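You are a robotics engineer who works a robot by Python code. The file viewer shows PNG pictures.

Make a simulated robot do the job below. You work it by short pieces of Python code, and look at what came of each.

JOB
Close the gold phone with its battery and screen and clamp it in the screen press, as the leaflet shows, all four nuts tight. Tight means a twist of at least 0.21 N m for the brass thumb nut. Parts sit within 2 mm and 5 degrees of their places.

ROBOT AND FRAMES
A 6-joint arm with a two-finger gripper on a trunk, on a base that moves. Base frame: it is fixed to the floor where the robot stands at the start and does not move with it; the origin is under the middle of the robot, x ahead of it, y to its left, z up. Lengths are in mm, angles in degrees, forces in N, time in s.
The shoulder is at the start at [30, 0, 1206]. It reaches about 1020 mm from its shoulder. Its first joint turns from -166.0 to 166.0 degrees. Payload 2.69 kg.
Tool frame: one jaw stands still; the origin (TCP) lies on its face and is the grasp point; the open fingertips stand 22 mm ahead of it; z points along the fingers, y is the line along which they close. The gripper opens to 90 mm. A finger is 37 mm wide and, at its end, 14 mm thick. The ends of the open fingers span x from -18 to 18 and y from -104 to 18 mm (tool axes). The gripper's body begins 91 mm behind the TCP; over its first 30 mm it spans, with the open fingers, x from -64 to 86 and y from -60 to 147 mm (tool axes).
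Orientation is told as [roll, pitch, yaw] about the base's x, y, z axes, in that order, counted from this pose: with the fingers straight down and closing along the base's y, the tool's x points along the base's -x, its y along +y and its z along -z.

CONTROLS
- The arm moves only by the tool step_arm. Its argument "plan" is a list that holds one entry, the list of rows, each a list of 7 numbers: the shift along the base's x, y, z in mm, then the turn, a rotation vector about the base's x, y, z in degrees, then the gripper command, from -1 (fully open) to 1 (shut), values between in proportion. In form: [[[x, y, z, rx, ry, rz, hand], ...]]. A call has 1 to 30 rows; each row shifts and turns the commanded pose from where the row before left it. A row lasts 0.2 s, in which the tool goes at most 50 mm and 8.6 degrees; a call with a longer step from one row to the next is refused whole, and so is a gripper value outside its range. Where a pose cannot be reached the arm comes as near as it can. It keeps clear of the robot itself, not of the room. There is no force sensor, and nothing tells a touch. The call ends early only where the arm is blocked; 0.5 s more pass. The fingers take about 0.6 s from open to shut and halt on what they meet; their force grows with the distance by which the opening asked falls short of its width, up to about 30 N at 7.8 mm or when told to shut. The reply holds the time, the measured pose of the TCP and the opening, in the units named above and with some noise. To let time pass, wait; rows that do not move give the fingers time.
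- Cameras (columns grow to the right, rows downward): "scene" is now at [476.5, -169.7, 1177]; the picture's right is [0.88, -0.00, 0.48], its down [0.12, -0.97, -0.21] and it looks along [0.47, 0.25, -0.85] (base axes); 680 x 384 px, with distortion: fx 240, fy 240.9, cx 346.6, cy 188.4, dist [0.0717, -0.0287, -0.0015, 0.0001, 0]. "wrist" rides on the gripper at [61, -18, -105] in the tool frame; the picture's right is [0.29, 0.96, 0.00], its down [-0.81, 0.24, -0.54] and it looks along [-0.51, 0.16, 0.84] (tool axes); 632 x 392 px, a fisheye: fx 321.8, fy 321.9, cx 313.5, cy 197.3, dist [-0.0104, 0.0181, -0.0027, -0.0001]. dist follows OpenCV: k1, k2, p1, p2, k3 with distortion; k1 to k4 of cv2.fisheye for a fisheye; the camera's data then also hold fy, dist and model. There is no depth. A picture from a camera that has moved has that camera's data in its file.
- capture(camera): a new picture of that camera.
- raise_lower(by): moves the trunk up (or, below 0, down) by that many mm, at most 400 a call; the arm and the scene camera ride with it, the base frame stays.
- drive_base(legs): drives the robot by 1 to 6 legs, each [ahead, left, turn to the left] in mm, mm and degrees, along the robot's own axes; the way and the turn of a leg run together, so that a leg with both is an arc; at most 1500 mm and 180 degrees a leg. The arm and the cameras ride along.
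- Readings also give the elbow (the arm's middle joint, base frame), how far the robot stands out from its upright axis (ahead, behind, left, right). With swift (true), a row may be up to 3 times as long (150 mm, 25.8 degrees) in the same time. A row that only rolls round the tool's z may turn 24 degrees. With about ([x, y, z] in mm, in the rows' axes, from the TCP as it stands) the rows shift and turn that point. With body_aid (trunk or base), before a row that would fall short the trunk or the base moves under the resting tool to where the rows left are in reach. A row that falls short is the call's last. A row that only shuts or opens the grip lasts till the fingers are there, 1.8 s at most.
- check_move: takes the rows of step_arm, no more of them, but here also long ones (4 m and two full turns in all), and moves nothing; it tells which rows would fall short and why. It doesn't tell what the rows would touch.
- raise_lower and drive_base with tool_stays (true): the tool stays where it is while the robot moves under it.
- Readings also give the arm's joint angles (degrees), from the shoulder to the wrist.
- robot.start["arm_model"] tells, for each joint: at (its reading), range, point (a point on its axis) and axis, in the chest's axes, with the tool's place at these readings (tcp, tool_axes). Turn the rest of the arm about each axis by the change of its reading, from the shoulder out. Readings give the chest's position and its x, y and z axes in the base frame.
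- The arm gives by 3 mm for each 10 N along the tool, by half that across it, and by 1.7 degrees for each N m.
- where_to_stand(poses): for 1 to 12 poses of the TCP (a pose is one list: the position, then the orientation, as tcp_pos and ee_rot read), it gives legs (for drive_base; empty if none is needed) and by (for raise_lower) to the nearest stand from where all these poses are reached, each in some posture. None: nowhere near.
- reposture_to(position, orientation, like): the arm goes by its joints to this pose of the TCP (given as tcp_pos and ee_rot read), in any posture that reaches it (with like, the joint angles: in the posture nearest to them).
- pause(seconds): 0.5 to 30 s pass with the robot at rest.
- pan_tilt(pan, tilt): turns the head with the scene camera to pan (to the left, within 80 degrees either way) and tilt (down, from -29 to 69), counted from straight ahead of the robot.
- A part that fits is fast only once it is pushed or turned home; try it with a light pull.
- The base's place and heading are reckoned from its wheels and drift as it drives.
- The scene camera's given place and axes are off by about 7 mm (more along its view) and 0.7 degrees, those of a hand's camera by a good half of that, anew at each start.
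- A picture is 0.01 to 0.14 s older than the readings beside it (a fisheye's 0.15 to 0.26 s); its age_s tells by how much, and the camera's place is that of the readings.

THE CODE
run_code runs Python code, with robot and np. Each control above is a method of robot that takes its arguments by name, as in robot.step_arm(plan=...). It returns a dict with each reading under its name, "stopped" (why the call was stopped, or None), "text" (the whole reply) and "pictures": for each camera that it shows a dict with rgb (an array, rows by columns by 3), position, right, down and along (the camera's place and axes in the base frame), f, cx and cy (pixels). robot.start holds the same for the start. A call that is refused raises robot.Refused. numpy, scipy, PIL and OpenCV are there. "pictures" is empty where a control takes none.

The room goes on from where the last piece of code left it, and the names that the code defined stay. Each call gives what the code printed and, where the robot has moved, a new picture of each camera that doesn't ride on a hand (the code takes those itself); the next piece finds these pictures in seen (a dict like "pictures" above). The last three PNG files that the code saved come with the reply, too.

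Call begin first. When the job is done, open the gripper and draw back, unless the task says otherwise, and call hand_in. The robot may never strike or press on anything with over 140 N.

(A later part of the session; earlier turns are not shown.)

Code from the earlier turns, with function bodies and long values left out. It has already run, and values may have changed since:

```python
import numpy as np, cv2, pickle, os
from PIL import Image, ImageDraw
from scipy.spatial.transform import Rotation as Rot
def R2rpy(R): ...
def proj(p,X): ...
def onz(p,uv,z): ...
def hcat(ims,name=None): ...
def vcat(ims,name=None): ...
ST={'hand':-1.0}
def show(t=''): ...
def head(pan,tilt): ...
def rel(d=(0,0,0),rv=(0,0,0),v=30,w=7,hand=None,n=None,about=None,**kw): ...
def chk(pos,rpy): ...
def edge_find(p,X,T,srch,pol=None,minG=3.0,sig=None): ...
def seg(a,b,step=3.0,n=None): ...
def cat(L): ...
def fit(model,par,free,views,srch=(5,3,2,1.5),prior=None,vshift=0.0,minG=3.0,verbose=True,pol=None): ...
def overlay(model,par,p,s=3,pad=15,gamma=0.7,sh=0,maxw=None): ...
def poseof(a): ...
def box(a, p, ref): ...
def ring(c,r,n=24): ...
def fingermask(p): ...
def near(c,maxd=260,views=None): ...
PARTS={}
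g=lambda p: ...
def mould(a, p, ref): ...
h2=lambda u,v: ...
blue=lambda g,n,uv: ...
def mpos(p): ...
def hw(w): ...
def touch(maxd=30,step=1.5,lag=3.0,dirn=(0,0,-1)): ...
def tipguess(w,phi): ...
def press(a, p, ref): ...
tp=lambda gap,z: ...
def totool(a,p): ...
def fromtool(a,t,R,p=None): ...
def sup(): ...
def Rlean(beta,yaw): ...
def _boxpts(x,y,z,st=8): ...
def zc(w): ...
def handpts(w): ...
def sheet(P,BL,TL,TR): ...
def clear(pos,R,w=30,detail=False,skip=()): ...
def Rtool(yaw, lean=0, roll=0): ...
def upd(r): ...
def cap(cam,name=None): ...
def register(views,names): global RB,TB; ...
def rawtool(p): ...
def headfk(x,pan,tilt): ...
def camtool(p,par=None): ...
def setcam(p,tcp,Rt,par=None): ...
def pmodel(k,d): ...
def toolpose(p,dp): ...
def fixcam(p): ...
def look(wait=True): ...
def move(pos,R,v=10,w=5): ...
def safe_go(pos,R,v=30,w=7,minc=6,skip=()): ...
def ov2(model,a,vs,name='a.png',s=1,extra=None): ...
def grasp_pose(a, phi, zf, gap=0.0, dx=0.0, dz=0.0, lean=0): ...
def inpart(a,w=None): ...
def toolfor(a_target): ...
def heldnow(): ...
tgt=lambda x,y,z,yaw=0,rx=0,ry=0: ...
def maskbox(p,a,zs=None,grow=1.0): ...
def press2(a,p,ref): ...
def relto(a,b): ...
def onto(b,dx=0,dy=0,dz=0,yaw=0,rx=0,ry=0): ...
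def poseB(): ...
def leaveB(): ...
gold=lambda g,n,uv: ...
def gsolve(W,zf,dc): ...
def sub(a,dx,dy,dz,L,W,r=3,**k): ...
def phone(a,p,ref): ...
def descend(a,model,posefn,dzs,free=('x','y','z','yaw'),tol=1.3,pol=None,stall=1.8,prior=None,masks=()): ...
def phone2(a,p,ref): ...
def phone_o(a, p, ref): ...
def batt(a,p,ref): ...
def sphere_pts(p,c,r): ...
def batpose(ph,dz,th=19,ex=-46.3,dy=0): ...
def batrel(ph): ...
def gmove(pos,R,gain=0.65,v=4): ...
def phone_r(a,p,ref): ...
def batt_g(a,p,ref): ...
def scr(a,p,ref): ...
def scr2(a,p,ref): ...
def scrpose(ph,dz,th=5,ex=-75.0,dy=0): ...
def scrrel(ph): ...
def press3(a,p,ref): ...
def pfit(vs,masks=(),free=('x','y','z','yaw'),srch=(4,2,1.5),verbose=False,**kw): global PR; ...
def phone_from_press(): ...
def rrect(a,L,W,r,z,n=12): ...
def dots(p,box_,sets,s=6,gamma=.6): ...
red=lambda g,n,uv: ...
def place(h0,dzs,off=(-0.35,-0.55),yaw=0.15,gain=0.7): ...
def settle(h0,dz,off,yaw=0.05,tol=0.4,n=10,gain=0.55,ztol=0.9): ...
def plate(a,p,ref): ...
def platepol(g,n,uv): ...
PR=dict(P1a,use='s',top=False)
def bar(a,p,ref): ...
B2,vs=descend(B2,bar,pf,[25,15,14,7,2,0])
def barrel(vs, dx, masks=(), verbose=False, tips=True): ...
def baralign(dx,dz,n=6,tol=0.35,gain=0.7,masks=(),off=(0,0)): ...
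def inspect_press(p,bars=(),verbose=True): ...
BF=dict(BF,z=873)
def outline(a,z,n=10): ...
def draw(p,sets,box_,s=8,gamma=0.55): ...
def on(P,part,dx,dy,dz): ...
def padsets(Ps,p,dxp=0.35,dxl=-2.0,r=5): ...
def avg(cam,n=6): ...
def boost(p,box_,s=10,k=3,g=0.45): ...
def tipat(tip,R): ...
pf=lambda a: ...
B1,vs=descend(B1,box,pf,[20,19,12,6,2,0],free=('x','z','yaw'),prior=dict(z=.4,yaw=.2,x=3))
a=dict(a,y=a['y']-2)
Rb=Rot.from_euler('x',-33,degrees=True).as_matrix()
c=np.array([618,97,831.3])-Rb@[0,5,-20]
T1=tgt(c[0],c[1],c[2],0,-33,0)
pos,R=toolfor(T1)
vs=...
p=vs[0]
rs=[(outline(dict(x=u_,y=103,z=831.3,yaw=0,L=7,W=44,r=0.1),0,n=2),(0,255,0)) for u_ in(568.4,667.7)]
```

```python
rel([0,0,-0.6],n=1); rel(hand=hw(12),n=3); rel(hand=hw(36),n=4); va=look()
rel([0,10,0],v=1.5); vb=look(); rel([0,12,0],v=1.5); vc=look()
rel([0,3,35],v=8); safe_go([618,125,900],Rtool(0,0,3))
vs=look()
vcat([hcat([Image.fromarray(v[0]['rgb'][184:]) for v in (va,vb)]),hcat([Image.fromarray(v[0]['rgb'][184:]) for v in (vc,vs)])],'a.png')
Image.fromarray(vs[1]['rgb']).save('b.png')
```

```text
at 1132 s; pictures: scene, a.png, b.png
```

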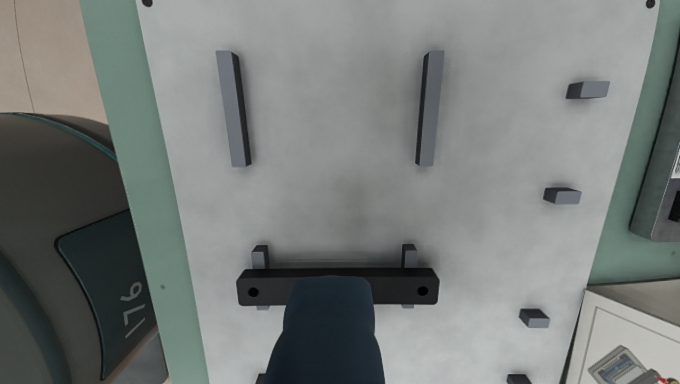

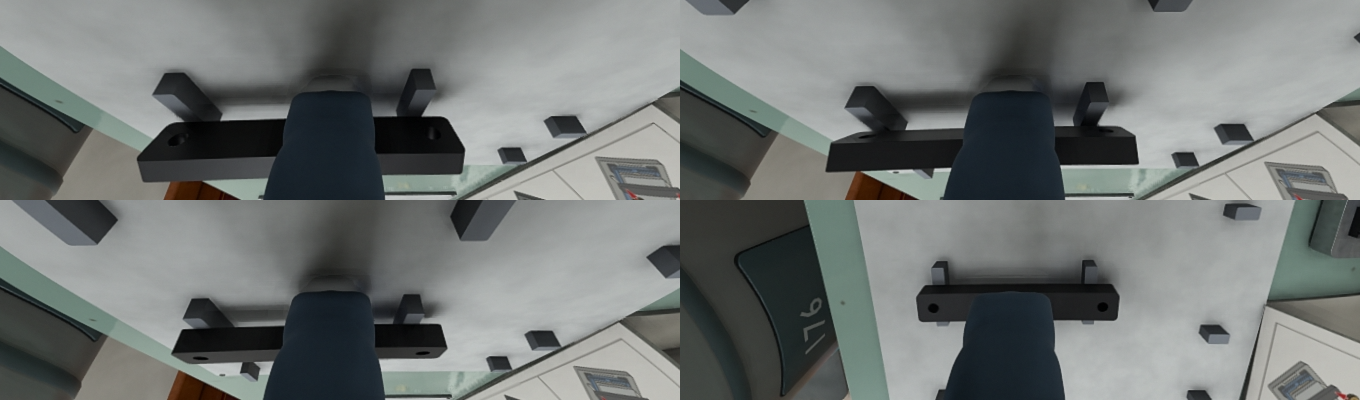

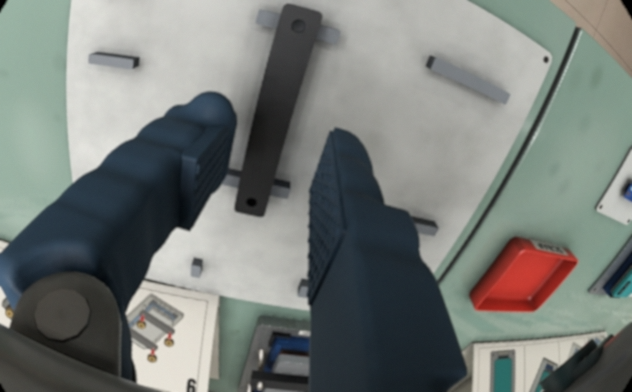

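```python
B1=fit(bar,dict(B2,x=618,y=104,z=841.5,yaw=0,rx=0,ry=0,use='bh',both=False),['x','y','z','yaw'],vs,srch=(8,5,3,2),prior=dict(z=.5))
rel(hand=hw(30),n=2)
pf=lambda a:grasp_pose(a,4.0,7.0,gap=1.0)
B1,vs=descend(B1,bar,pf,[30,18,17,8,2,0])
hcat([overlay(bar,B1,p,s=1,pad=700) for p in vs],'b.png')
```

```text
{'x': 620.14, 'y': 102.7, 'z': 841.99, 'yaw': -0.38} n [100, 120] med 0.24 in 0.84 
30 err [ 0.69 -0.5   0.2 ] fixtip [0.7, 11.4, 15.2] capsule [0.6, -26.1, 24.2] relrot [3.9, 0.0, -0.2] 29.8
18 err [-0.41 -0.56  0.23] fixtip [-0.5, 11.3, 3.3] capsule [-0.3, -26.2, 12.3] relrot [3.8, 0.1, 0.2] 29.8
17 err [-0.55  0.35  0.44] fixtip [-0.4, 12.4, 2.5] capsule [-0.6, -25.1, 11.1] relrot [4.4, -0.5, -0.3] 29.8
8 err [-0.25 -0.46 -1.09] fixtip [-0.3, 11.4, -8.1] capsule [-0.2, -26.0, 0.9] relrot [3.9, 0.2, 0.2] 29.8
2 err [ 0.73 -0.32 -0.19] fixtip [0.6, 11.6, -13.2] capsule [0.8, -25.9, -4.2] relrot [3.9, 0.2, 0.2] 29.8
0 err [-0.35  0.43 -0.14] fixtip [-0.3, 12.5, -15.1] capsule [-0.4, -25.1, -6.4] relrot [4.2, 0.0, -0.1] 29.8
at 1139 s; pictures: scene, b.png
```

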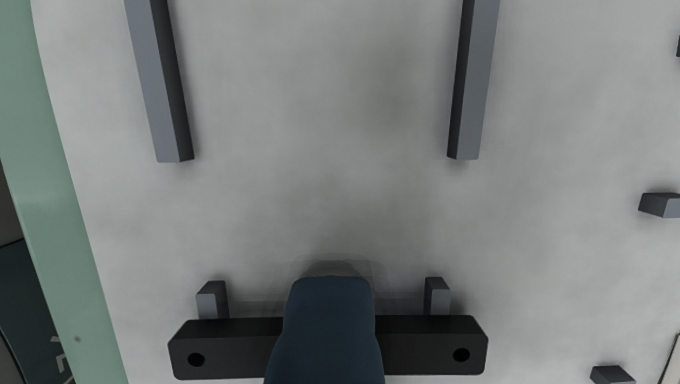

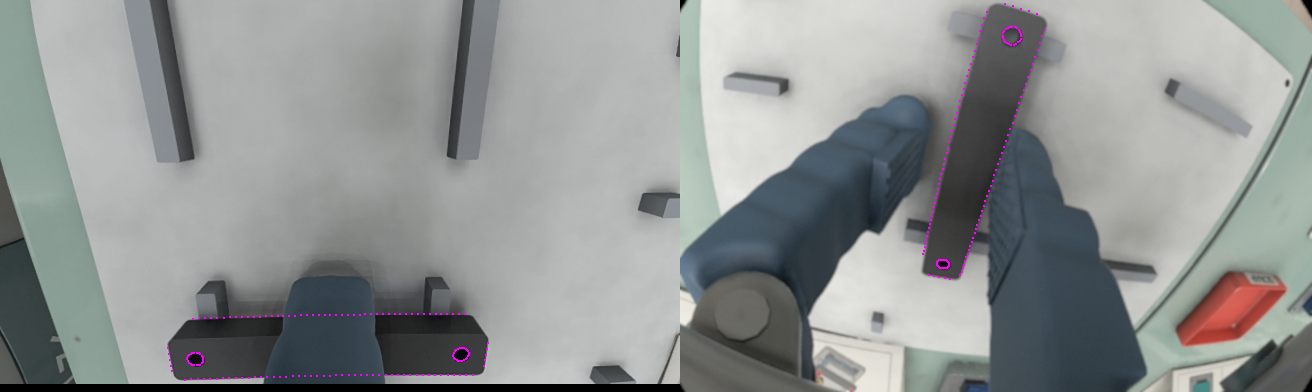

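```python
rel(hand=hw(23),n=3); rel(hand=hw(19),n=3); show(); rel(hand=hw(13),n=4); show()
rel([0,0,12],v=3); rel([0,0,35],v=10); show()
vs=look()
a0=dict(B1,z=ST['pos'][2]-6.3,x=ST['pos'][0],y=ST['pos'][1]-9,both=True,rx=0)
a1=fit(bar,a0,['x','y','z','yaw','rx','ry'],[vs[0]],srch=(6,3,2,1.5,1.0),minG=0.8)
a2=fit(bar,a1,['x','y','z','yaw','rx','ry'],[vs[1]],srch=(5,3,2,1.5),minG=0.8)
print(*inpart(a1))
hcat([overlay(bar,a1,vs[0],s=2.2,gamma=0.5),overlay(bar,a2,vs[1],s=2.2,gamma=0.5)],'b.png')
```

```text
pos [621.96 113.73 848.89] rpy [ 4.1   0.1  -0.42] w 19.9 q [-8.5, 20.5, 0.0, 138.3, 11.4, 20.9, -1.8] t 1141.0
 pos [621.82 114.06 848.69] rpy [ 4.1   0.1  -0.42] w 19.3 q [-8.5, 20.5, 0.0, 138.3, 11.4, 20.9, -1.7] t 1142.2
 pos [620.28 112.43 896.79] rpy [ 4.1   0.1  -0.32] w 19.3 q [-8.3, 13.3, 0.0, 137.1, 8.3, 29.2, 1.4] t 1144.6
{'x': 621.48, 'y': 103.3, 'z': 889.65, 'yaw': -0.5, 'rx': -0.81, 'ry': 0.3} n [135] med 0.23 in 1.00 
{'x': 621.78, 'y': 103.22, 'z': 891.87, 'yaw': 0.15, 'rx': -5.65, 'ry': 2.43} n [97] med 0.21 in 0.81 
fixtip [-0.7, 11.2, -15.1] capsule [-0.6, -16.2, -4.1] relrot [4.9, -0.1, 0.2]
at 1145 s; pictures: scene, b.png
```

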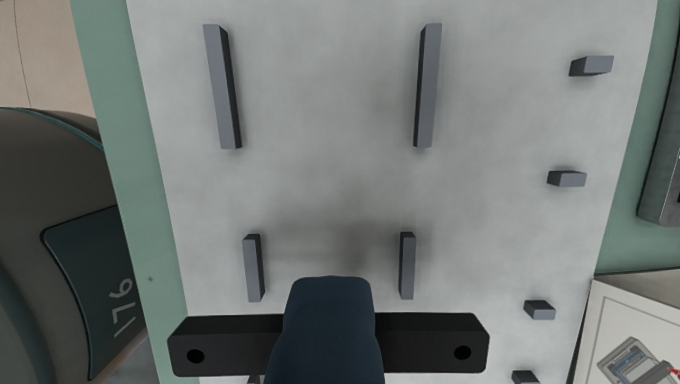

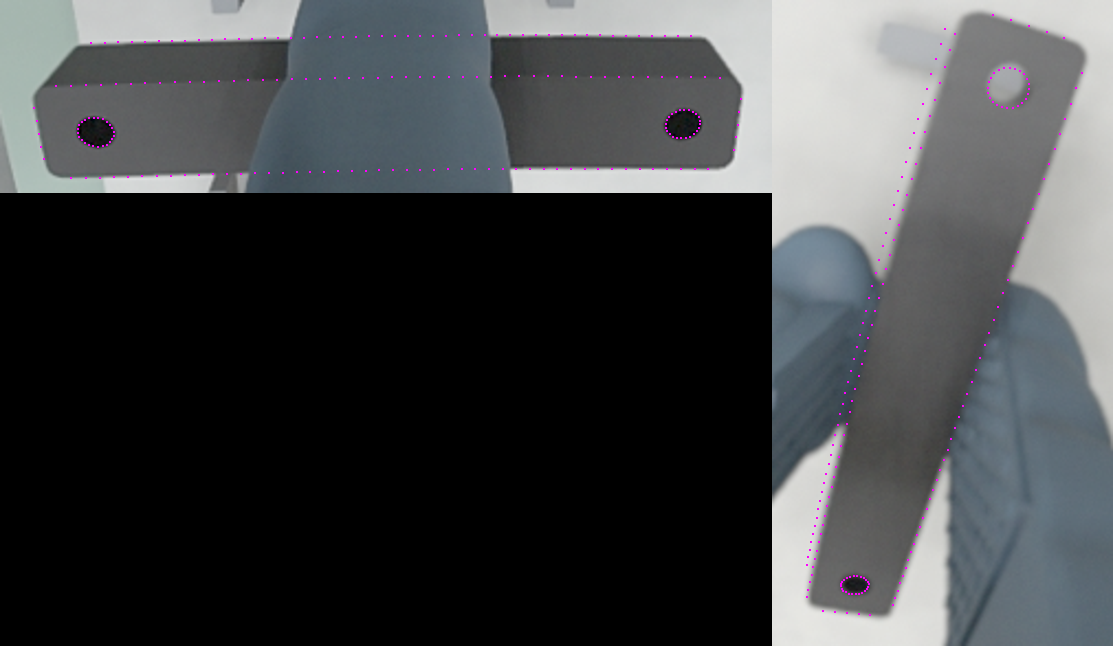

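```python
a1=fit(bar,dict(a1,rx=0.0),['x','y','z','yaw','ry'],[vs[0]],srch=(2,1.5,1.0),minG=0.8)
HELD=dict(a=a1,tR=totool(a1,vs[0]))
pos,R=toolfor(onto(PR,48,0,45.6+10+20,yaw=90)); print(pos,R2rpy(R),clear(pos,R,20,detail=True))
safe_go([720,200,930],Rtool(45,0,4)); safe_go([770,235,930],Rtool(90,0,4))
safe_go([935,235,925],R,v=20); safe_go(pos,R,v=10); show()
vs=look()
A,P,e=barrel(vs,48,masks=[BF],verbose=True); print(e)
hcat([overlay(press3,P,vs[0],s=1,pad=700),Image.fromarray(vs[1]['rgb'])],'a.png')
```

```text
{'x': 621.43, 'y': 103.31, 'z': 889.7, 'yaw': -0.44, 'ry': 0.24} n [136] med 0.35 in 0.99 
[950.16 194.97 914.64] [ 4.1  -0.04 90.31] {('body', 'wall'): 25, ('cam', 'leaf'): 22, ('wrist', 'wall'): 23}
 pos [951.12 194.08 914.39] rpy [ 4.2  -0.2  90.28] w 19.3 q [-12.1, 53.1, 0.0, 60.4, 1.1, 70.3, -78.8] t 1152.1
{'x': 959.96, 'y': 193.51, 'z': 907.85, 'yaw': 90.4, 'ry': -0.21} n [135] med 0.31 in 0.93 
{'x': 910.95, 'y': 195.75, 'z': 832.42, 'yaw': 0.01, 'rx': -0.07, 'ry': -0.07} n [67] med 0.19 in 0.90 
[[ 0.71 -2.3  20.03]
 [ 1.44 -2.3  19.51]]
at 1152 s; pictures: scene, a.png
```

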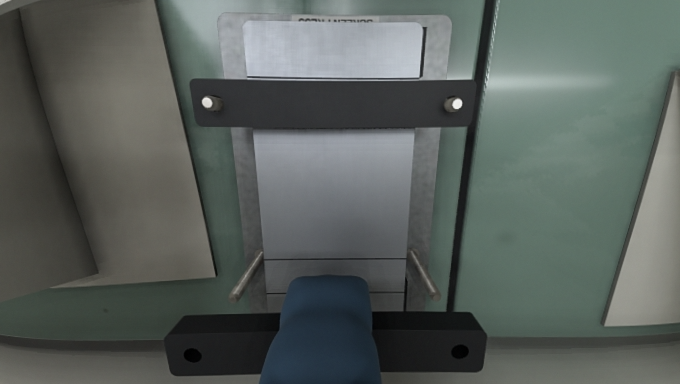

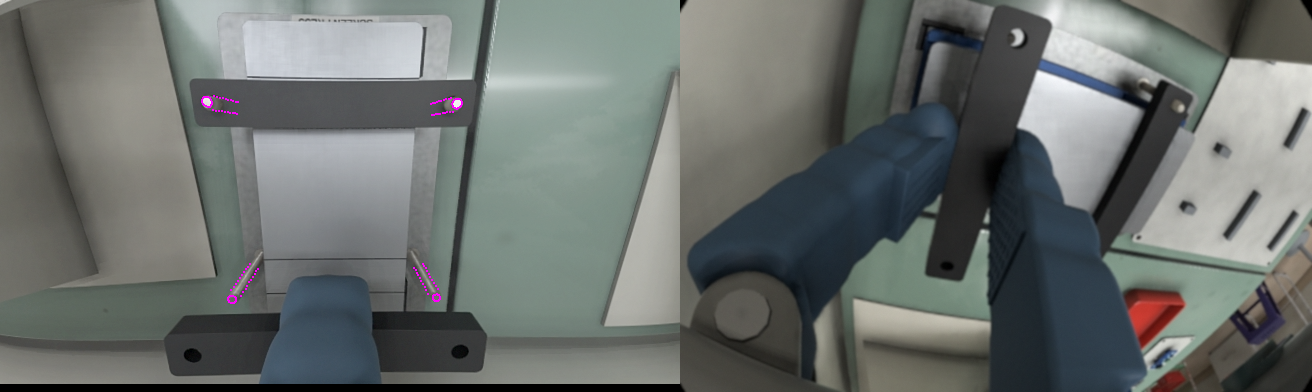

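```python
src='''
def press4(a,p,ref):
    return cat([press3(dict(a,use='',studs=(0,1,2,3)),p,ref),press(dict(a,use='s',studs=a['side']),p,ref)])
def barrel(vs,dx,masks=(),verbose=False,side=(2,3)):
    p=vs[0]; A=heldnow()
    A=fit(bar,A,['x','y','z','yaw','ry'],[p],srch=(6,3,1.5,1.0),minG=0.8,verbose=verbose,prior=dict(z=1,ry=1))
    q=maskbox(p,A)
    P=fit(press4,dict(PR,side=side,s0=20,s1=42),['x','y','z','yaw','rx','ry'],[q],srch=(5,3,2,1.5),minG=2,verbose=verbose,prior=dict(rx=.5,ry=.5,z=1))
    c,R=poseof(A); cp,Rp=poseof(P); out=[]
    for s in(1,-1):
        hb=Rp.T@(c+R@[s*53,0,-10]-cp); out.append(hb-[dx,np.sign(hb[1])*53,45.6])
    out=np.array(out)
    if np.sin(np.radians(A['yaw']))<0: out=out[::-1]
    return A,P,out
'''
open('/workdir/runs/start0/lib13.py','a').write(src); exec(src)
vs,A,P,e=baralign(48,10,n=3,tol=0.5)
vs,A,P,e=baralign(48,3,n=5,tol=0.5,gain=0.6)
im1=overlay(press4,P,vs[0],s=2,gamma=0.5,pad=40); 
im2=Image.fromarray((255*(vs[1]['rgb']/255.)**0.6).astype(np.uint8)).crop((270,0,400,100)).resize((780,600),Image.BICUBIC)
hcat([im1,im2],'b.png')
```

```text
0 [[0.76, -2.07, 19.9], [1.33, -2.07, 19.61]] yaw 0.31 [951.1 194.1 914.4]
1 [[-0.37, -1.21, 10.98], [0.17, -1.21, 10.94]] yaw 0.29 [949.8 194.7 905.4]
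2 [[0.25, -0.7, 9.7], [-0.0, -0.7, 9.57]] yaw -0.14 [950.6 195.5 903.7]
0 [[0.36, -0.84, 9.44], [0.15, -0.84, 9.32]] yaw -0.11 [950.5 195.4 904. ]
1 [[0.72, -0.23, 3.44], [0.51, -0.23, 3.31]] yaw -0.12 [950.9 196.1 897.8]
2 [[-0.49, 0.47, 2.65], [0.04, 0.48, 2.95]] yaw 0.28 [949.3 196.8 897.5]
3 [[-0.4, -0.12, 2.94], [-0.65, -0.12, 3.13]] yaw -0.14 [949.4 196.4 897.5]
4 [[-0.3, -0.07, 2.94], [-0.64, -0.07, 3.08]] yaw -0.18 [949.5 196.4 897.6]
at 1158 s; pictures: scene, b.png
```

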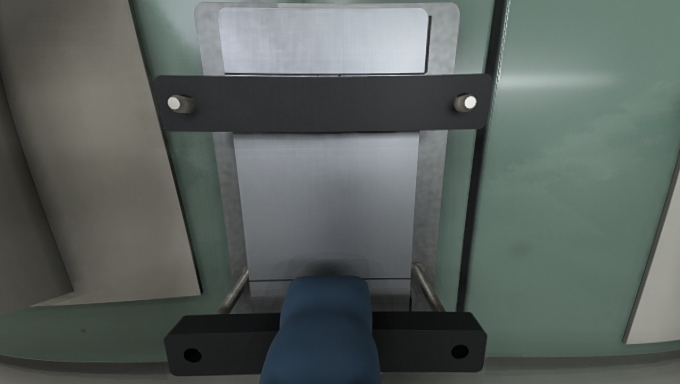

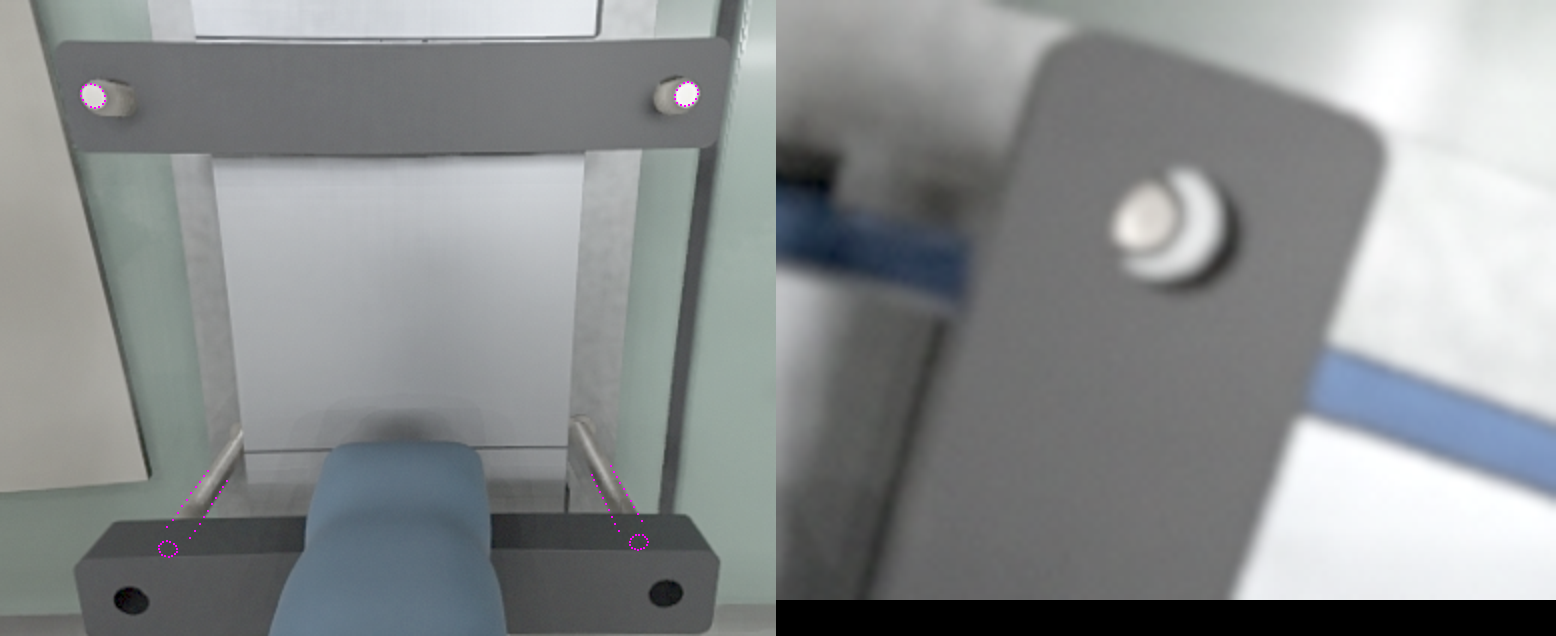

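```python
def holeim(v): return Image.fromarray((255*(v[1]['rgb']/255.)**0.8).astype(np.uint8)).crop((315,15,360,60)).resize((315,315),Image.BICUBIC)
ims=[]; z0=ST['pos'][2]; tot=1.5
rel([0.8,0,-1.5],n=1); vs=look(); A,P,e=barrel(vs,48); print(tot,e.round(2).tolist()); ims.append(holeim(vs))
for i in range(4):
    rel([0,0,-1.6],n=1); tot+=1.6
    vs=look(); A,P,e=barrel(vs,48); print(round(tot,1),round(z0-ST['pos'][2],1),e.round(2).tolist(),ST['w']); ims.append(holeim(vs))
    if abs(e[0,2]-e[1,2])>1.5 or e[:,2].mean()-(3.0-tot)>1.8: print('halt'); break
hcat(ims,'b.png')
```

```text
1.5 [[0.76, -0.4, 2.29], [0.5, -0.4, 2.4]]
3.1 3.1 [[1.0, 0.39, 0.42], [0.75, 0.39, 0.63]] 19.3
4.7 3.5 [[1.08, 0.11, -0.29], [0.89, 0.11, -0.11]] 19.3
6.3 5.0 [[1.35, 0.25, -1.09], [0.71, 0.26, -2.69]] 18.7
halt
at 1162 s; pictures: scene, b.png
```

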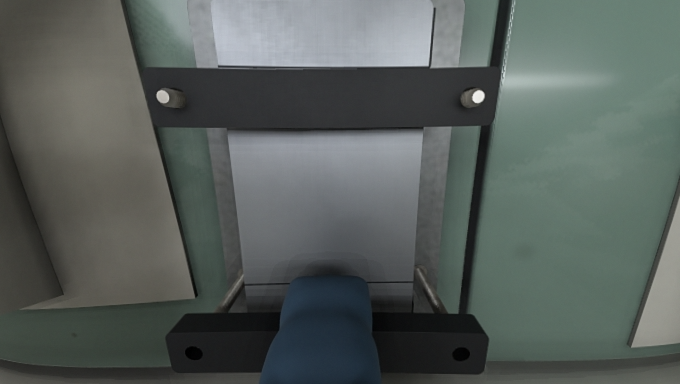

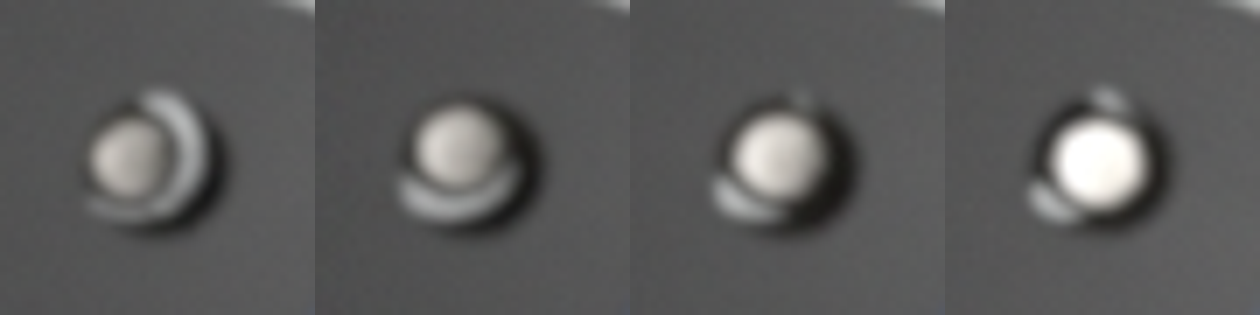

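```python
rel([0,0,2.0],n=1); vs=look(); show()
a1=fit(bar,heldnow(),['x','y','z','yaw','rx','ry'],[vs[0]],srch=(4,3,2,1.5,1.0),minG=0.8); print(*inpart(a1))
HELD=dict(a=a1,tR=totool(a1,vs[0])); A,P,e=barrel(vs,48,verbose=True); print(e)
hcat([overlay(bar,a1,vs[0],s=2.5,gamma=0.5),holeim(vs)],'b.png')
```

```text
pos [950.99 196.39 893.  ] rpy [ 4.3   0.1  89.98] w 18.7 q [-12.3, 54.6, 0.0, 60.8, 1.0, 68.6, -78.1] t 1162.3
{'x': 959.87, 'y': 195.77, 'z': 886.32, 'yaw': 89.93, 'rx': 0.62, 'ry': -1.05} n [135] med 0.27 in 0.99 
fixtip [0.3, 10.4, -15.4] capsule [0.5, -16.2, -3.6] relrot [3.7, 1.1, 0.0]
{'x': 959.87, 'y': 195.77, 'z': 886.32, 'yaw': 89.93, 'ry': -1.05} n [135] med 0.27 in 0.99 
{'x': 910.67, 'y': 195.91, 'z': 832.28, 'yaw': 0.11, 'rx': 0.17, 'ry': 0.23} n [49] med 0.10 in 0.98 
[[ 1.07  0.07 -0.55]
 [ 0.75  0.09 -2.17]]
at 1162 s; pictures: scene, b.png
```

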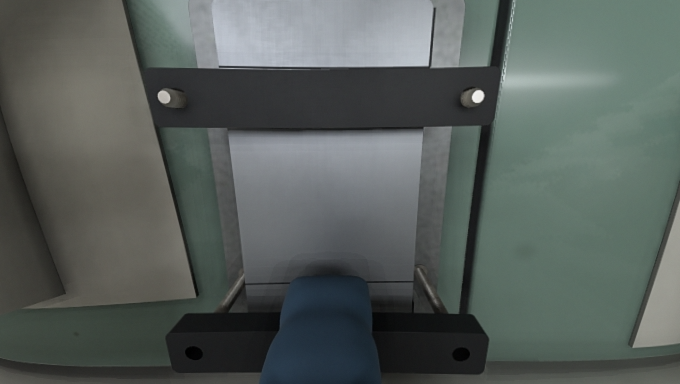

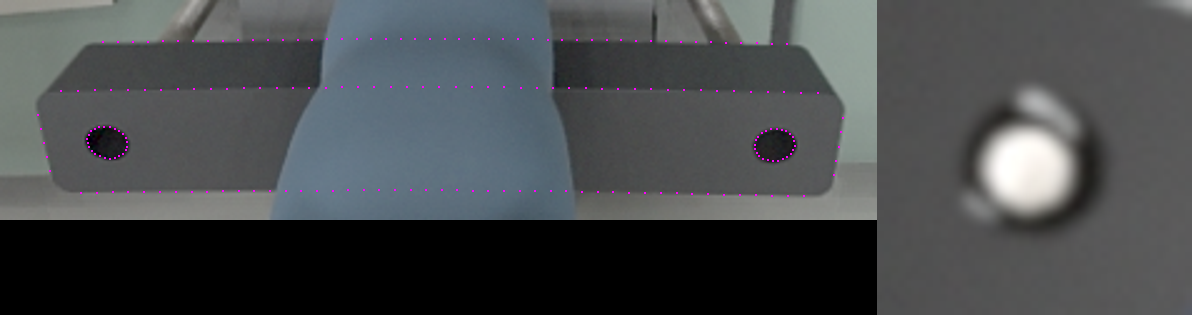

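```python
ab=(np.array([959.3,142.6,878])-ST['pos'])
rel([0,0,0],[0,0,0.4],n=1,about=ab); vs=look(); A,P,e=barrel(vs,48); print(e.round(2).tolist(),ST['rpy'],ST['w']); ims=[holeim(vs)]
rel([0,0,0],[-0.9,0,0],n=2,about=ab); vs=look(); A,P,e=barrel(vs,48); print(e.round(2).tolist(),ST['rpy'],ST['w']); ims.append(holeim(vs))
rel([0,0,-1.2],n=1); vs=look(); A,P,e=barrel(vs,48); print(e.round(2).tolist(),ST['rpy'],ST['w']); ims.append(holeim(vs))
hcat(ims,'b.png')
```

```text
[[-0.09, 0.31, -0.16], [0.42, 0.33, -1.87]] [ 3.8  -0.1  90.48] 18.7
[[0.42, -0.15, -1.75], [0.81, -0.15, -1.66]] [ 4.    0.9  90.38] 18.7
[[0.46, -0.46, -1.94], [0.81, -0.46, -2.02]] [ 4.    0.9  90.38] 18.7
at 1165 s; pictures: scene, b.png
```

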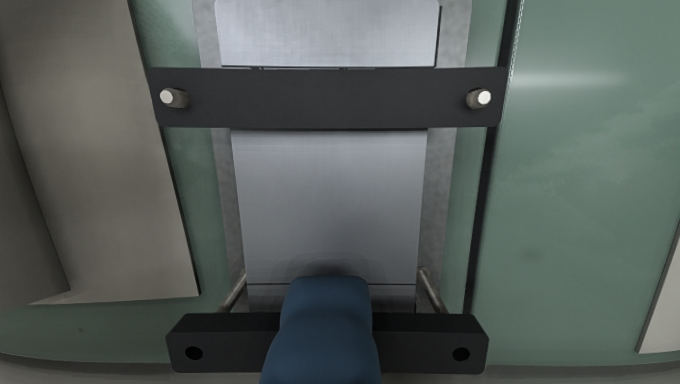

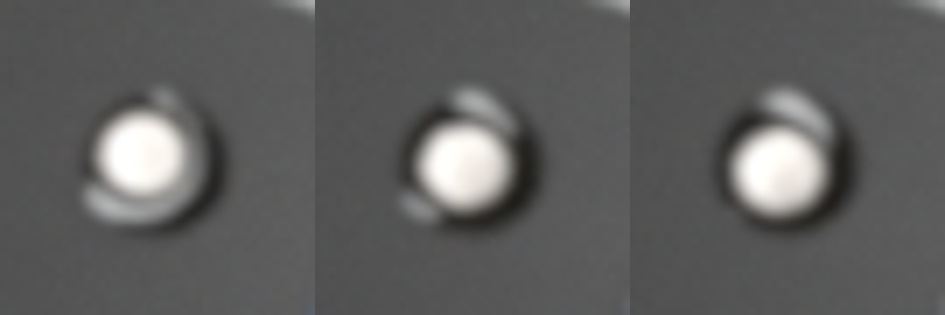

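```python
ims=[]; tot=0
for i in range(4):
    rel([-0.3 if i==0 else 0,0.3 if i==0 else 0,-1.5],n=1); tot+=1.5
    vs=look(); A,P,e=barrel(vs,48); print(round(tot,1),e.round(2).tolist(),ST['w']); ims.append(holeim(vs))
    if abs(e[0,2]-e[1,2])>1.2 or e[:,2].mean()-(-2.0-tot)>1.6: print('halt'); break
hcat(ims,'b.png')
```

```text
1.5 [[0.46, 0.35, -4.12], [0.74, 0.35, -3.83]] 18.7
3.0 [[0.41, 0.16, -4.68], [0.74, 0.16, -4.42]] 18.7
4.5 [[-0.19, 0.58, -6.61], [0.23, 0.58, -6.99]] 18.7
6.0 [[0.18, 0.63, -8.03], [0.57, 0.63, -8.54]] 18.7
at 1168 s; pictures: scene, b.png
```

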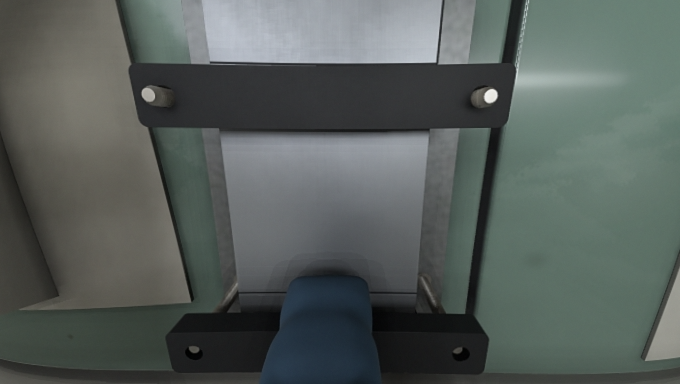

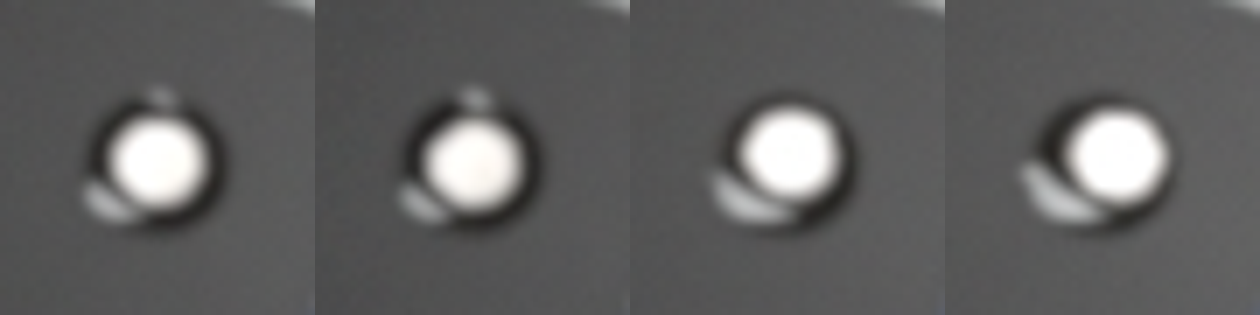

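```python
rel(hand=hw(23),n=4); show()
rel([-1.0,0,2],n=2); rel([0,0,12],v=3); rel([0,0,25],v=10)
rel(hand=hw(15),n=2)
safe_go([960,215,932],Rtool(90)); head(0,10); vs=look()
BF=dict(BF,x=863.3,y=195.6,z=872.8,yaw=90); BR=dict(BF,x=959.3)
P1,a,bb=inspect_press(vs[0],[BF,BR])
hcat([overlay(plate,a,vs[0],s=1,pad=700),Image.fromarray(vs[1]['rgb'])],'a.png')
```

```text
pos [950.07 197.03 885.49] rpy [ 4.    0.9  90.38] w 22.7 q [-12.7, 55.0, 0.0, 61.2, -0.1, 67.7, -77.7] t 1169.4
{'x': 911.76, 'y': 195.08, 'z': 831.65, 'yaw': 0.36, 'rx': 0.14, 'ry': -0.21} n [56] med 0.22 in 0.95 
{'x': 908.82, 'y': 195.09, 'z': 862.44, 'yaw': 0.22} n [95] med 0.19 in 0.88 
plate (array([-2.83,  0.1 , 30.8 ]), array([-0.  , -0.  , -0.14]))
{'x': 862.82, 'y': 195.14, 'z': 872.14, 'yaw': 90.43} n [103] med 0.08 in 0.99 
bar (array([-48.79,   0.47,  40.66]), array([ 0.21,  0.14, 90.07]))
{'x': 959.56, 'y': 195.56, 'z': 871.4, 'yaw': 90.35} n [103] med 0.13 in 1.00 
bar (array([47.94,  0.28, 39.57]), array([ 0.21,  0.14, 89.99]))
at 1175 s; pictures: scene, a.png
```

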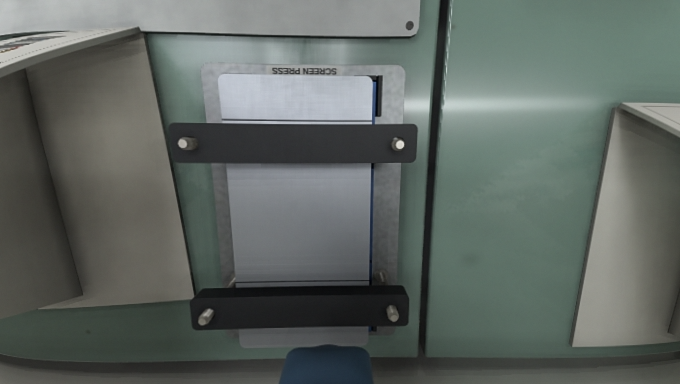

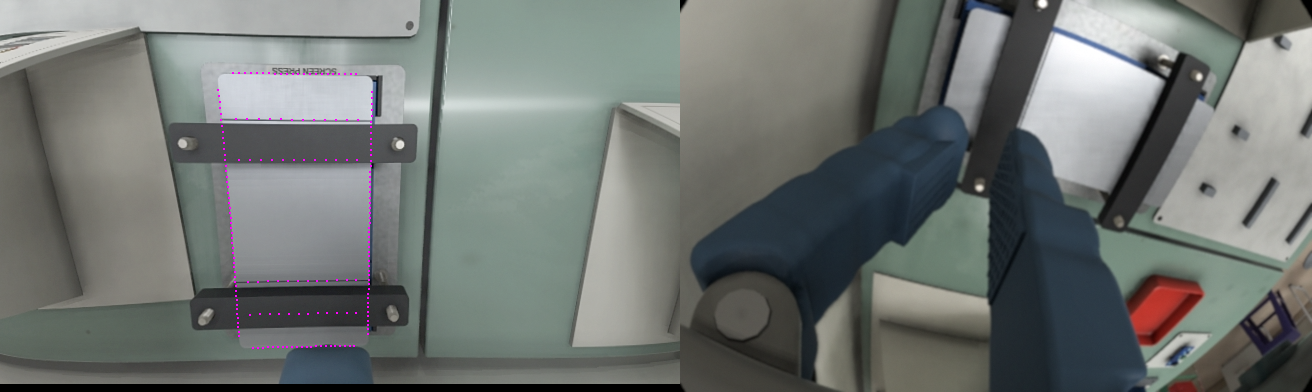

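```python
src='''
def basetop(a,p,ref): return box(dict(a,r=8,step=5,top=True),p,ref)
def inspect_press(p,verbose=False,nuts=(),tips=(0,1,2,3),pl0=-1.0):
    q=p
    for m in (BF,BR)+tuple(nuts): q=maskbox(q,m,grow=0.3)
    qb=maskbox(q,dict(PARTS['plate'],x=PR['x']+pl0))
    P=dict(PR); 
    def mdl(a,pp,ref):
        if pp.get('tag')=='tips': return press3(dict(a,use='',studs=tips),pp,ref)
        return basetop(a,pp,ref)
    views=([dict(p,tag='tips')] if tips else [])+[qb]
    P1=fit(mdl,P,['x','y','z','yaw','rx','ry'],views,srch=(4,2,1.5),prior=dict(z=1,rx=.5,ry=.5),verbose=verbose)
    a0=on(P1,dict(PARTS['plate'],top=True),pl0,0,30.3)
    a=fit(plate,a0,['x','y','z','yaw'],[q],pol=platepol,srch=(4,2,1.5),prior=dict(z=.3),verbose=verbose)
    print('plate',*relto(a,P1)); return P1,a
'''
open('/workdir/runs/start0/lib13.py','a').write(src); exec(src)
for i in range(2):
    vs=look(); P1,a=inspect_press(vs[0],True,pl0=-2)
hcat([overlay(plate,a,vs[0],s=3,pad=40),overlay(lambda a,p,r:cat([basetop(a,p,r),press3(dict(a,use=''),p,r)]),P1,vs[0],s=3)],'a.png')
```

```text
{'x': 911.52, 'y': 195.26, 'z': 832.03, 'yaw': 0.27, 'rx': -0.02, 'ry': -0.36} n [62, 65] med 0.19 in 0.95 
{'x': 908.91, 'y': 195.12, 'z': 862.32, 'yaw': 0.24} n [108] med 0.26 in 0.97 
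plate [-2.42 -0.14 30.31] [-0.    0.   -0.03]
{'x': 911.51, 'y': 195.25, 'z': 832.02, 'yaw': 0.26, 'rx': -0.03, 'ry': -0.35} n [62, 63] med 0.20 in 0.94 
{'x': 908.9, 'y': 195.12, 'z': 862.31, 'yaw': 0.24} n [107] med 0.26 in 0.97 
plate [-2.42 -0.14 30.31] [-0.    0.   -0.03]
at 1176 s; pictures: scene, a.png
```

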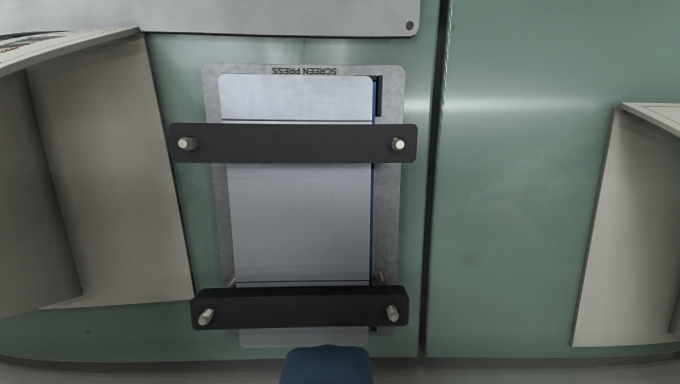

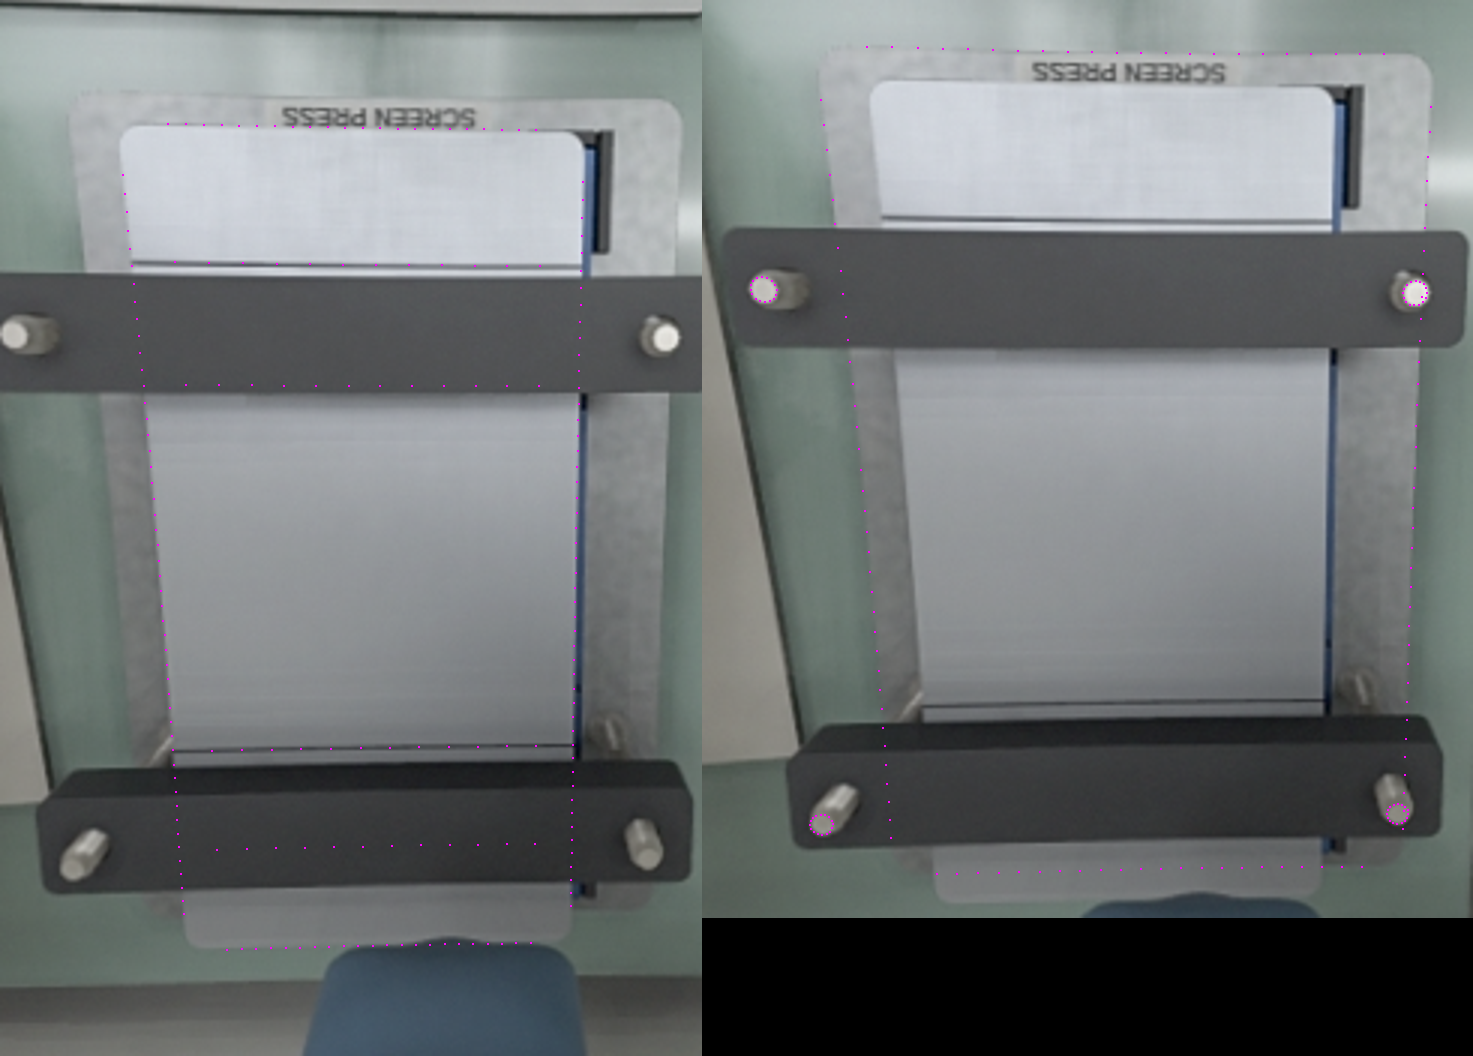

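```python
PR=dict(PR,x=911.4,y=195.4,z=832.3,yaw=0.15,rx=0,ry=0)
rel(hand=hw(3),n=2); head(0,18)
Rp=Rtool(90,0,-6)
safe_go([880,240,935],Rtool(90)); safe_go([790,235,930],Rp)
tp=tipat([822,196,857.3],Rp); print(tp,clear(tp,Rp,3,detail=True))
safe_go(tp+[0,0,25],Rp,v=15); move(tp,Rp,v=5)
vs=look(); show()
P1,a=inspect_press(vs[0],True,pl0=-2.4,tips=())
hcat([overlay(lambda aa,p,r:cat([basetop(P1,p,P1),plate(aa,p,r)]),a,p,s=1,pad=700) for p in vs],'a.png')
```

```text
[819.7  196.   879.18] {('cam', 'leaf'): 22}
 pos [820.54 196.21 877.89] rpy [-6.1   0.2  90.28] w 2.0 q [-16.2, 34.3, 0.0, 103.7, -3.0, 36.1, -71.7] t 1183.5
{'x': 911.25, 'y': 195.88, 'z': 832.34, 'yaw': 0.16, 'rx': -0.07, 'ry': -0.01} n [44] med 0.12 in 0.93 
{'x': 908.8, 'y': 195.73, 'z': 862.29, 'yaw': 0.19} n [15] med 0.07 in 0.93 
plate [-2.45 -0.17 29.95] [ 0.   -0.    0.03]
at 1184 s; pictures: scene, a.png
```

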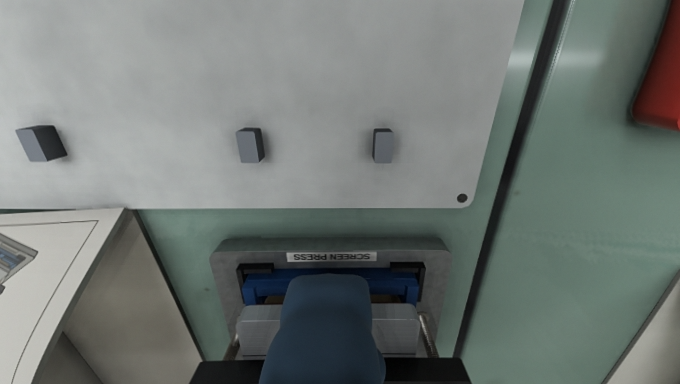

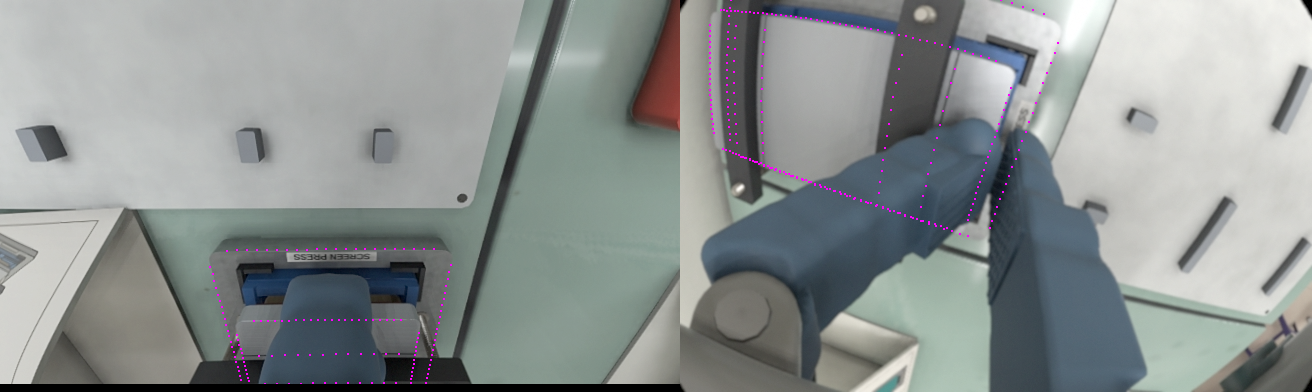

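```python
def platerel(p,pl0):
    q=p
    for m in (BF,BR): q=maskbox(q,m,grow=0.5)
    qb=maskbox(q,dict(PARTS['plate'],x=PR['x']+pl0))
    P1=fit(basetop,PR,['x','y'],[qb],srch=(4,2,1.5),verbose=False)
    a=fit(plate,on(P1,dict(PARTS['plate'],top=True),pl0,0,30.2),['x','y','yaw'],[q],pol=platepol,srch=(4,2,1.5),verbose=False,prior=dict(yaw=.5))
    d,r_=relto(a,P1); return np.array([d[0],d[1],r_[2]])
ref=np.mean([[platerel(p,-2.4) for p in look()] for i in range(2)],0); print(ref.round(2))
mv=0
for i in range(9):
    rel([1.0,0,0],n=1); vs=look(); cur=np.array([platerel(p,-2.4+mv) for p in vs])-ref; mv=cur[1,0]
    print(i,ST['pos'].round(1),cur.round(2).tolist())
    if mv>1.7: break
```

```text
[[-2.69 -0.12  0.04]
 [-2.58 -1.25 -0.4 ]]
0 [820.4 196.5 878.2] [[0.02, 0.09, 0.04], [-0.01, -0.02, -0.01]]
1 [822.3 196.  877.7] [[-1.06, -0.26, -0.1], [-0.07, -0.15, -0.05]]
2 [822.8 196.6 878.9] [[-0.85, 0.25, -0.08], [0.24, -0.05, -0.08]]
3 [823.7 196.2 878.4] [[-0.19, 0.27, 0.06], [0.33, -0.02, -0.07]]
4 [824.8 196.7 878.6] [[-0.25, -0.04, -0.03], [25.0, 4.26, 0.4]]
at 1189 s; pictures: scene
```

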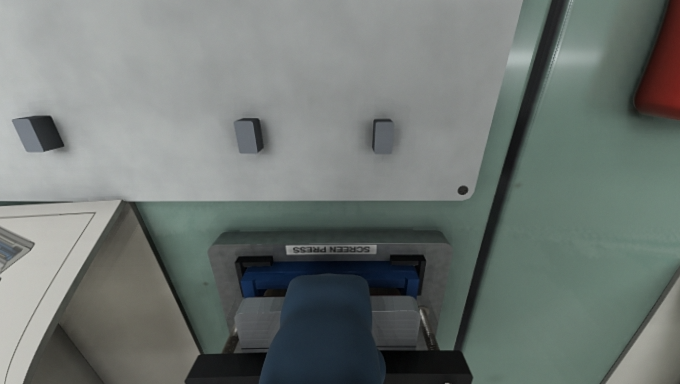

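```python
def platerel(p,pl0):
    q=p
    for m in (BF,BR): q=maskbox(q,m,grow=0.5)
    P1=fit(press3,dict(PR,use='',studs=(1,)),['x','y'],[p],srch=(4,2,1.5),verbose=False,prior=dict(x=5,y=5))
    a=fit(plate,on(P1,dict(PARTS['plate'],top=True),pl0,0,30.2),['x','y','yaw'],[q],pol=platepol,srch=(4,2,1.5),verbose=False,prior=dict(yaw=.5,x=3,y=3))
    d,r_=relto(a,P1); return np.array([d[0],d[1],r_[2]]),P1,a
for i in range(2):
    vs=look(); r_,P1,a=platerel(vs[1],-2.4); print(r_.round(2))
draw(vs[1],[(plate(a,vs[1],a)[0],(255,0,255)),(press3(P1,vs[1],P1)[0],(0,255,0))],(200,0,420,180),s=5,gamma=0.9).save('a.png')
```

```text
[-2.28 -0.65 -0.45]
[-1.62 -0.28 -0.42]
at 1190 s; pictures: scene, a.png
```

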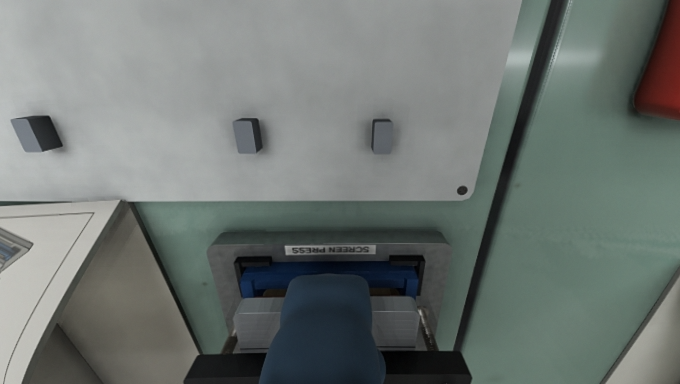

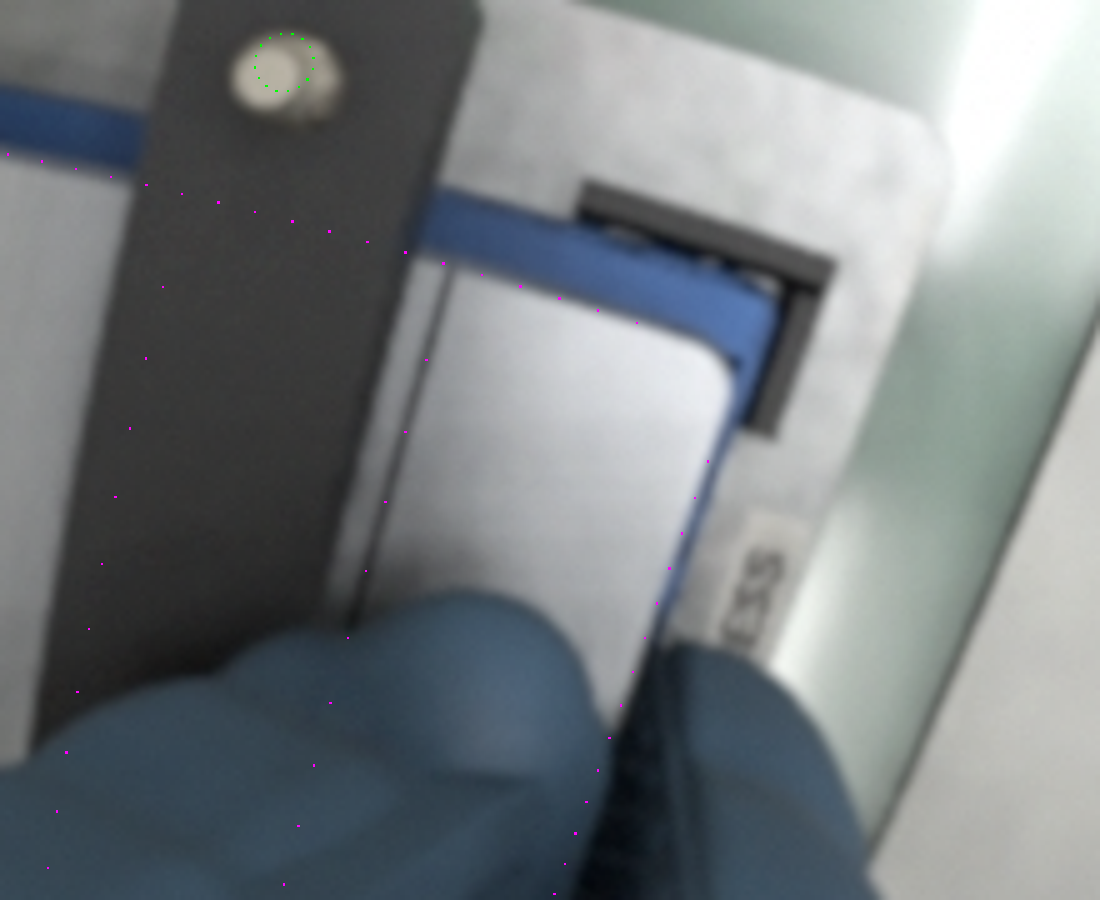

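```python
src='''
def patch(p,u0,u1,v0,v1,z,s=4):
    U,V=np.meshgrid(np.arange(u0,u1,1/s),np.arange(v0,v1,1/s)); uv=proj(p,np.stack([U.ravel(),V.ravel(),z+0*U.ravel()],1)).astype(np.float32)
    g=np.sqrt(p['rgb'].astype(np.float32).mean(2))
    return cv2.remap(g,uv[:,0].reshape(U.shape),uv[:,1].reshape(U.shape),cv2.INTER_CUBIC,borderMode=cv2.BORDER_REPLICATE)
def track(p0,p1,reg,m=4,s=4):
    u0,u1,v0,v1,z=reg; A=patch(p0,u0,u1,v0,v1,z,s); B=patch(p1,u0-m,u1+m,v0-m,v1+m,z,s)
    r=cv2.matchTemplate(B,A,cv2.TM_CCOEFF_NORMED); j,i=np.unravel_index(r.argmax(),r.shape); j=np.clip(j,1,r.shape[0]-2); i=np.clip(i,1,r.shape[1]-2)
    f=lambda a,b,c:0.5*(a-c)/(a-2*b+c)
    return np.array([(i+f(*r[j,i-1:i+2]))/s-m,(j+f(*r[j-1:j+2,i]))/s-m])
'''
open('/workdir/runs/start0/lib13.py','a').write(src); exec(src)
p0=vs[1]; rp=(826.5,851,154.0,170,862.5); rb=(810,835,127,146,832.3)
def moved(p): return track(p0,p,rp)-track(p0,p,rb)
print(moved(look()[1]))
for i in range(6):
    rel([0.8,0,0],n=1); vs=look(); m=moved(vs[1]); print(i,ST['pos'].round(1),m.round(2))
    if m[0]>1.6: break
```

```text
[-0.01 -0.01]
0 [825.7 196.2 878.1] [ 0.55 -0.25]
1 [825.9 196.2 878.2] [ 0.32 -0.2 ]
2 [826.1 196.5 878.1] [0.72 0.03]
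3 [827.3 197.3 878.6] [0.85 0.31]
4 [827.6 197.5 878.5] [0.87 0.36]
5 [828.8 197.2 877.6] [ 0.31 -0.04]
at 1194 s; pictures: scene
```

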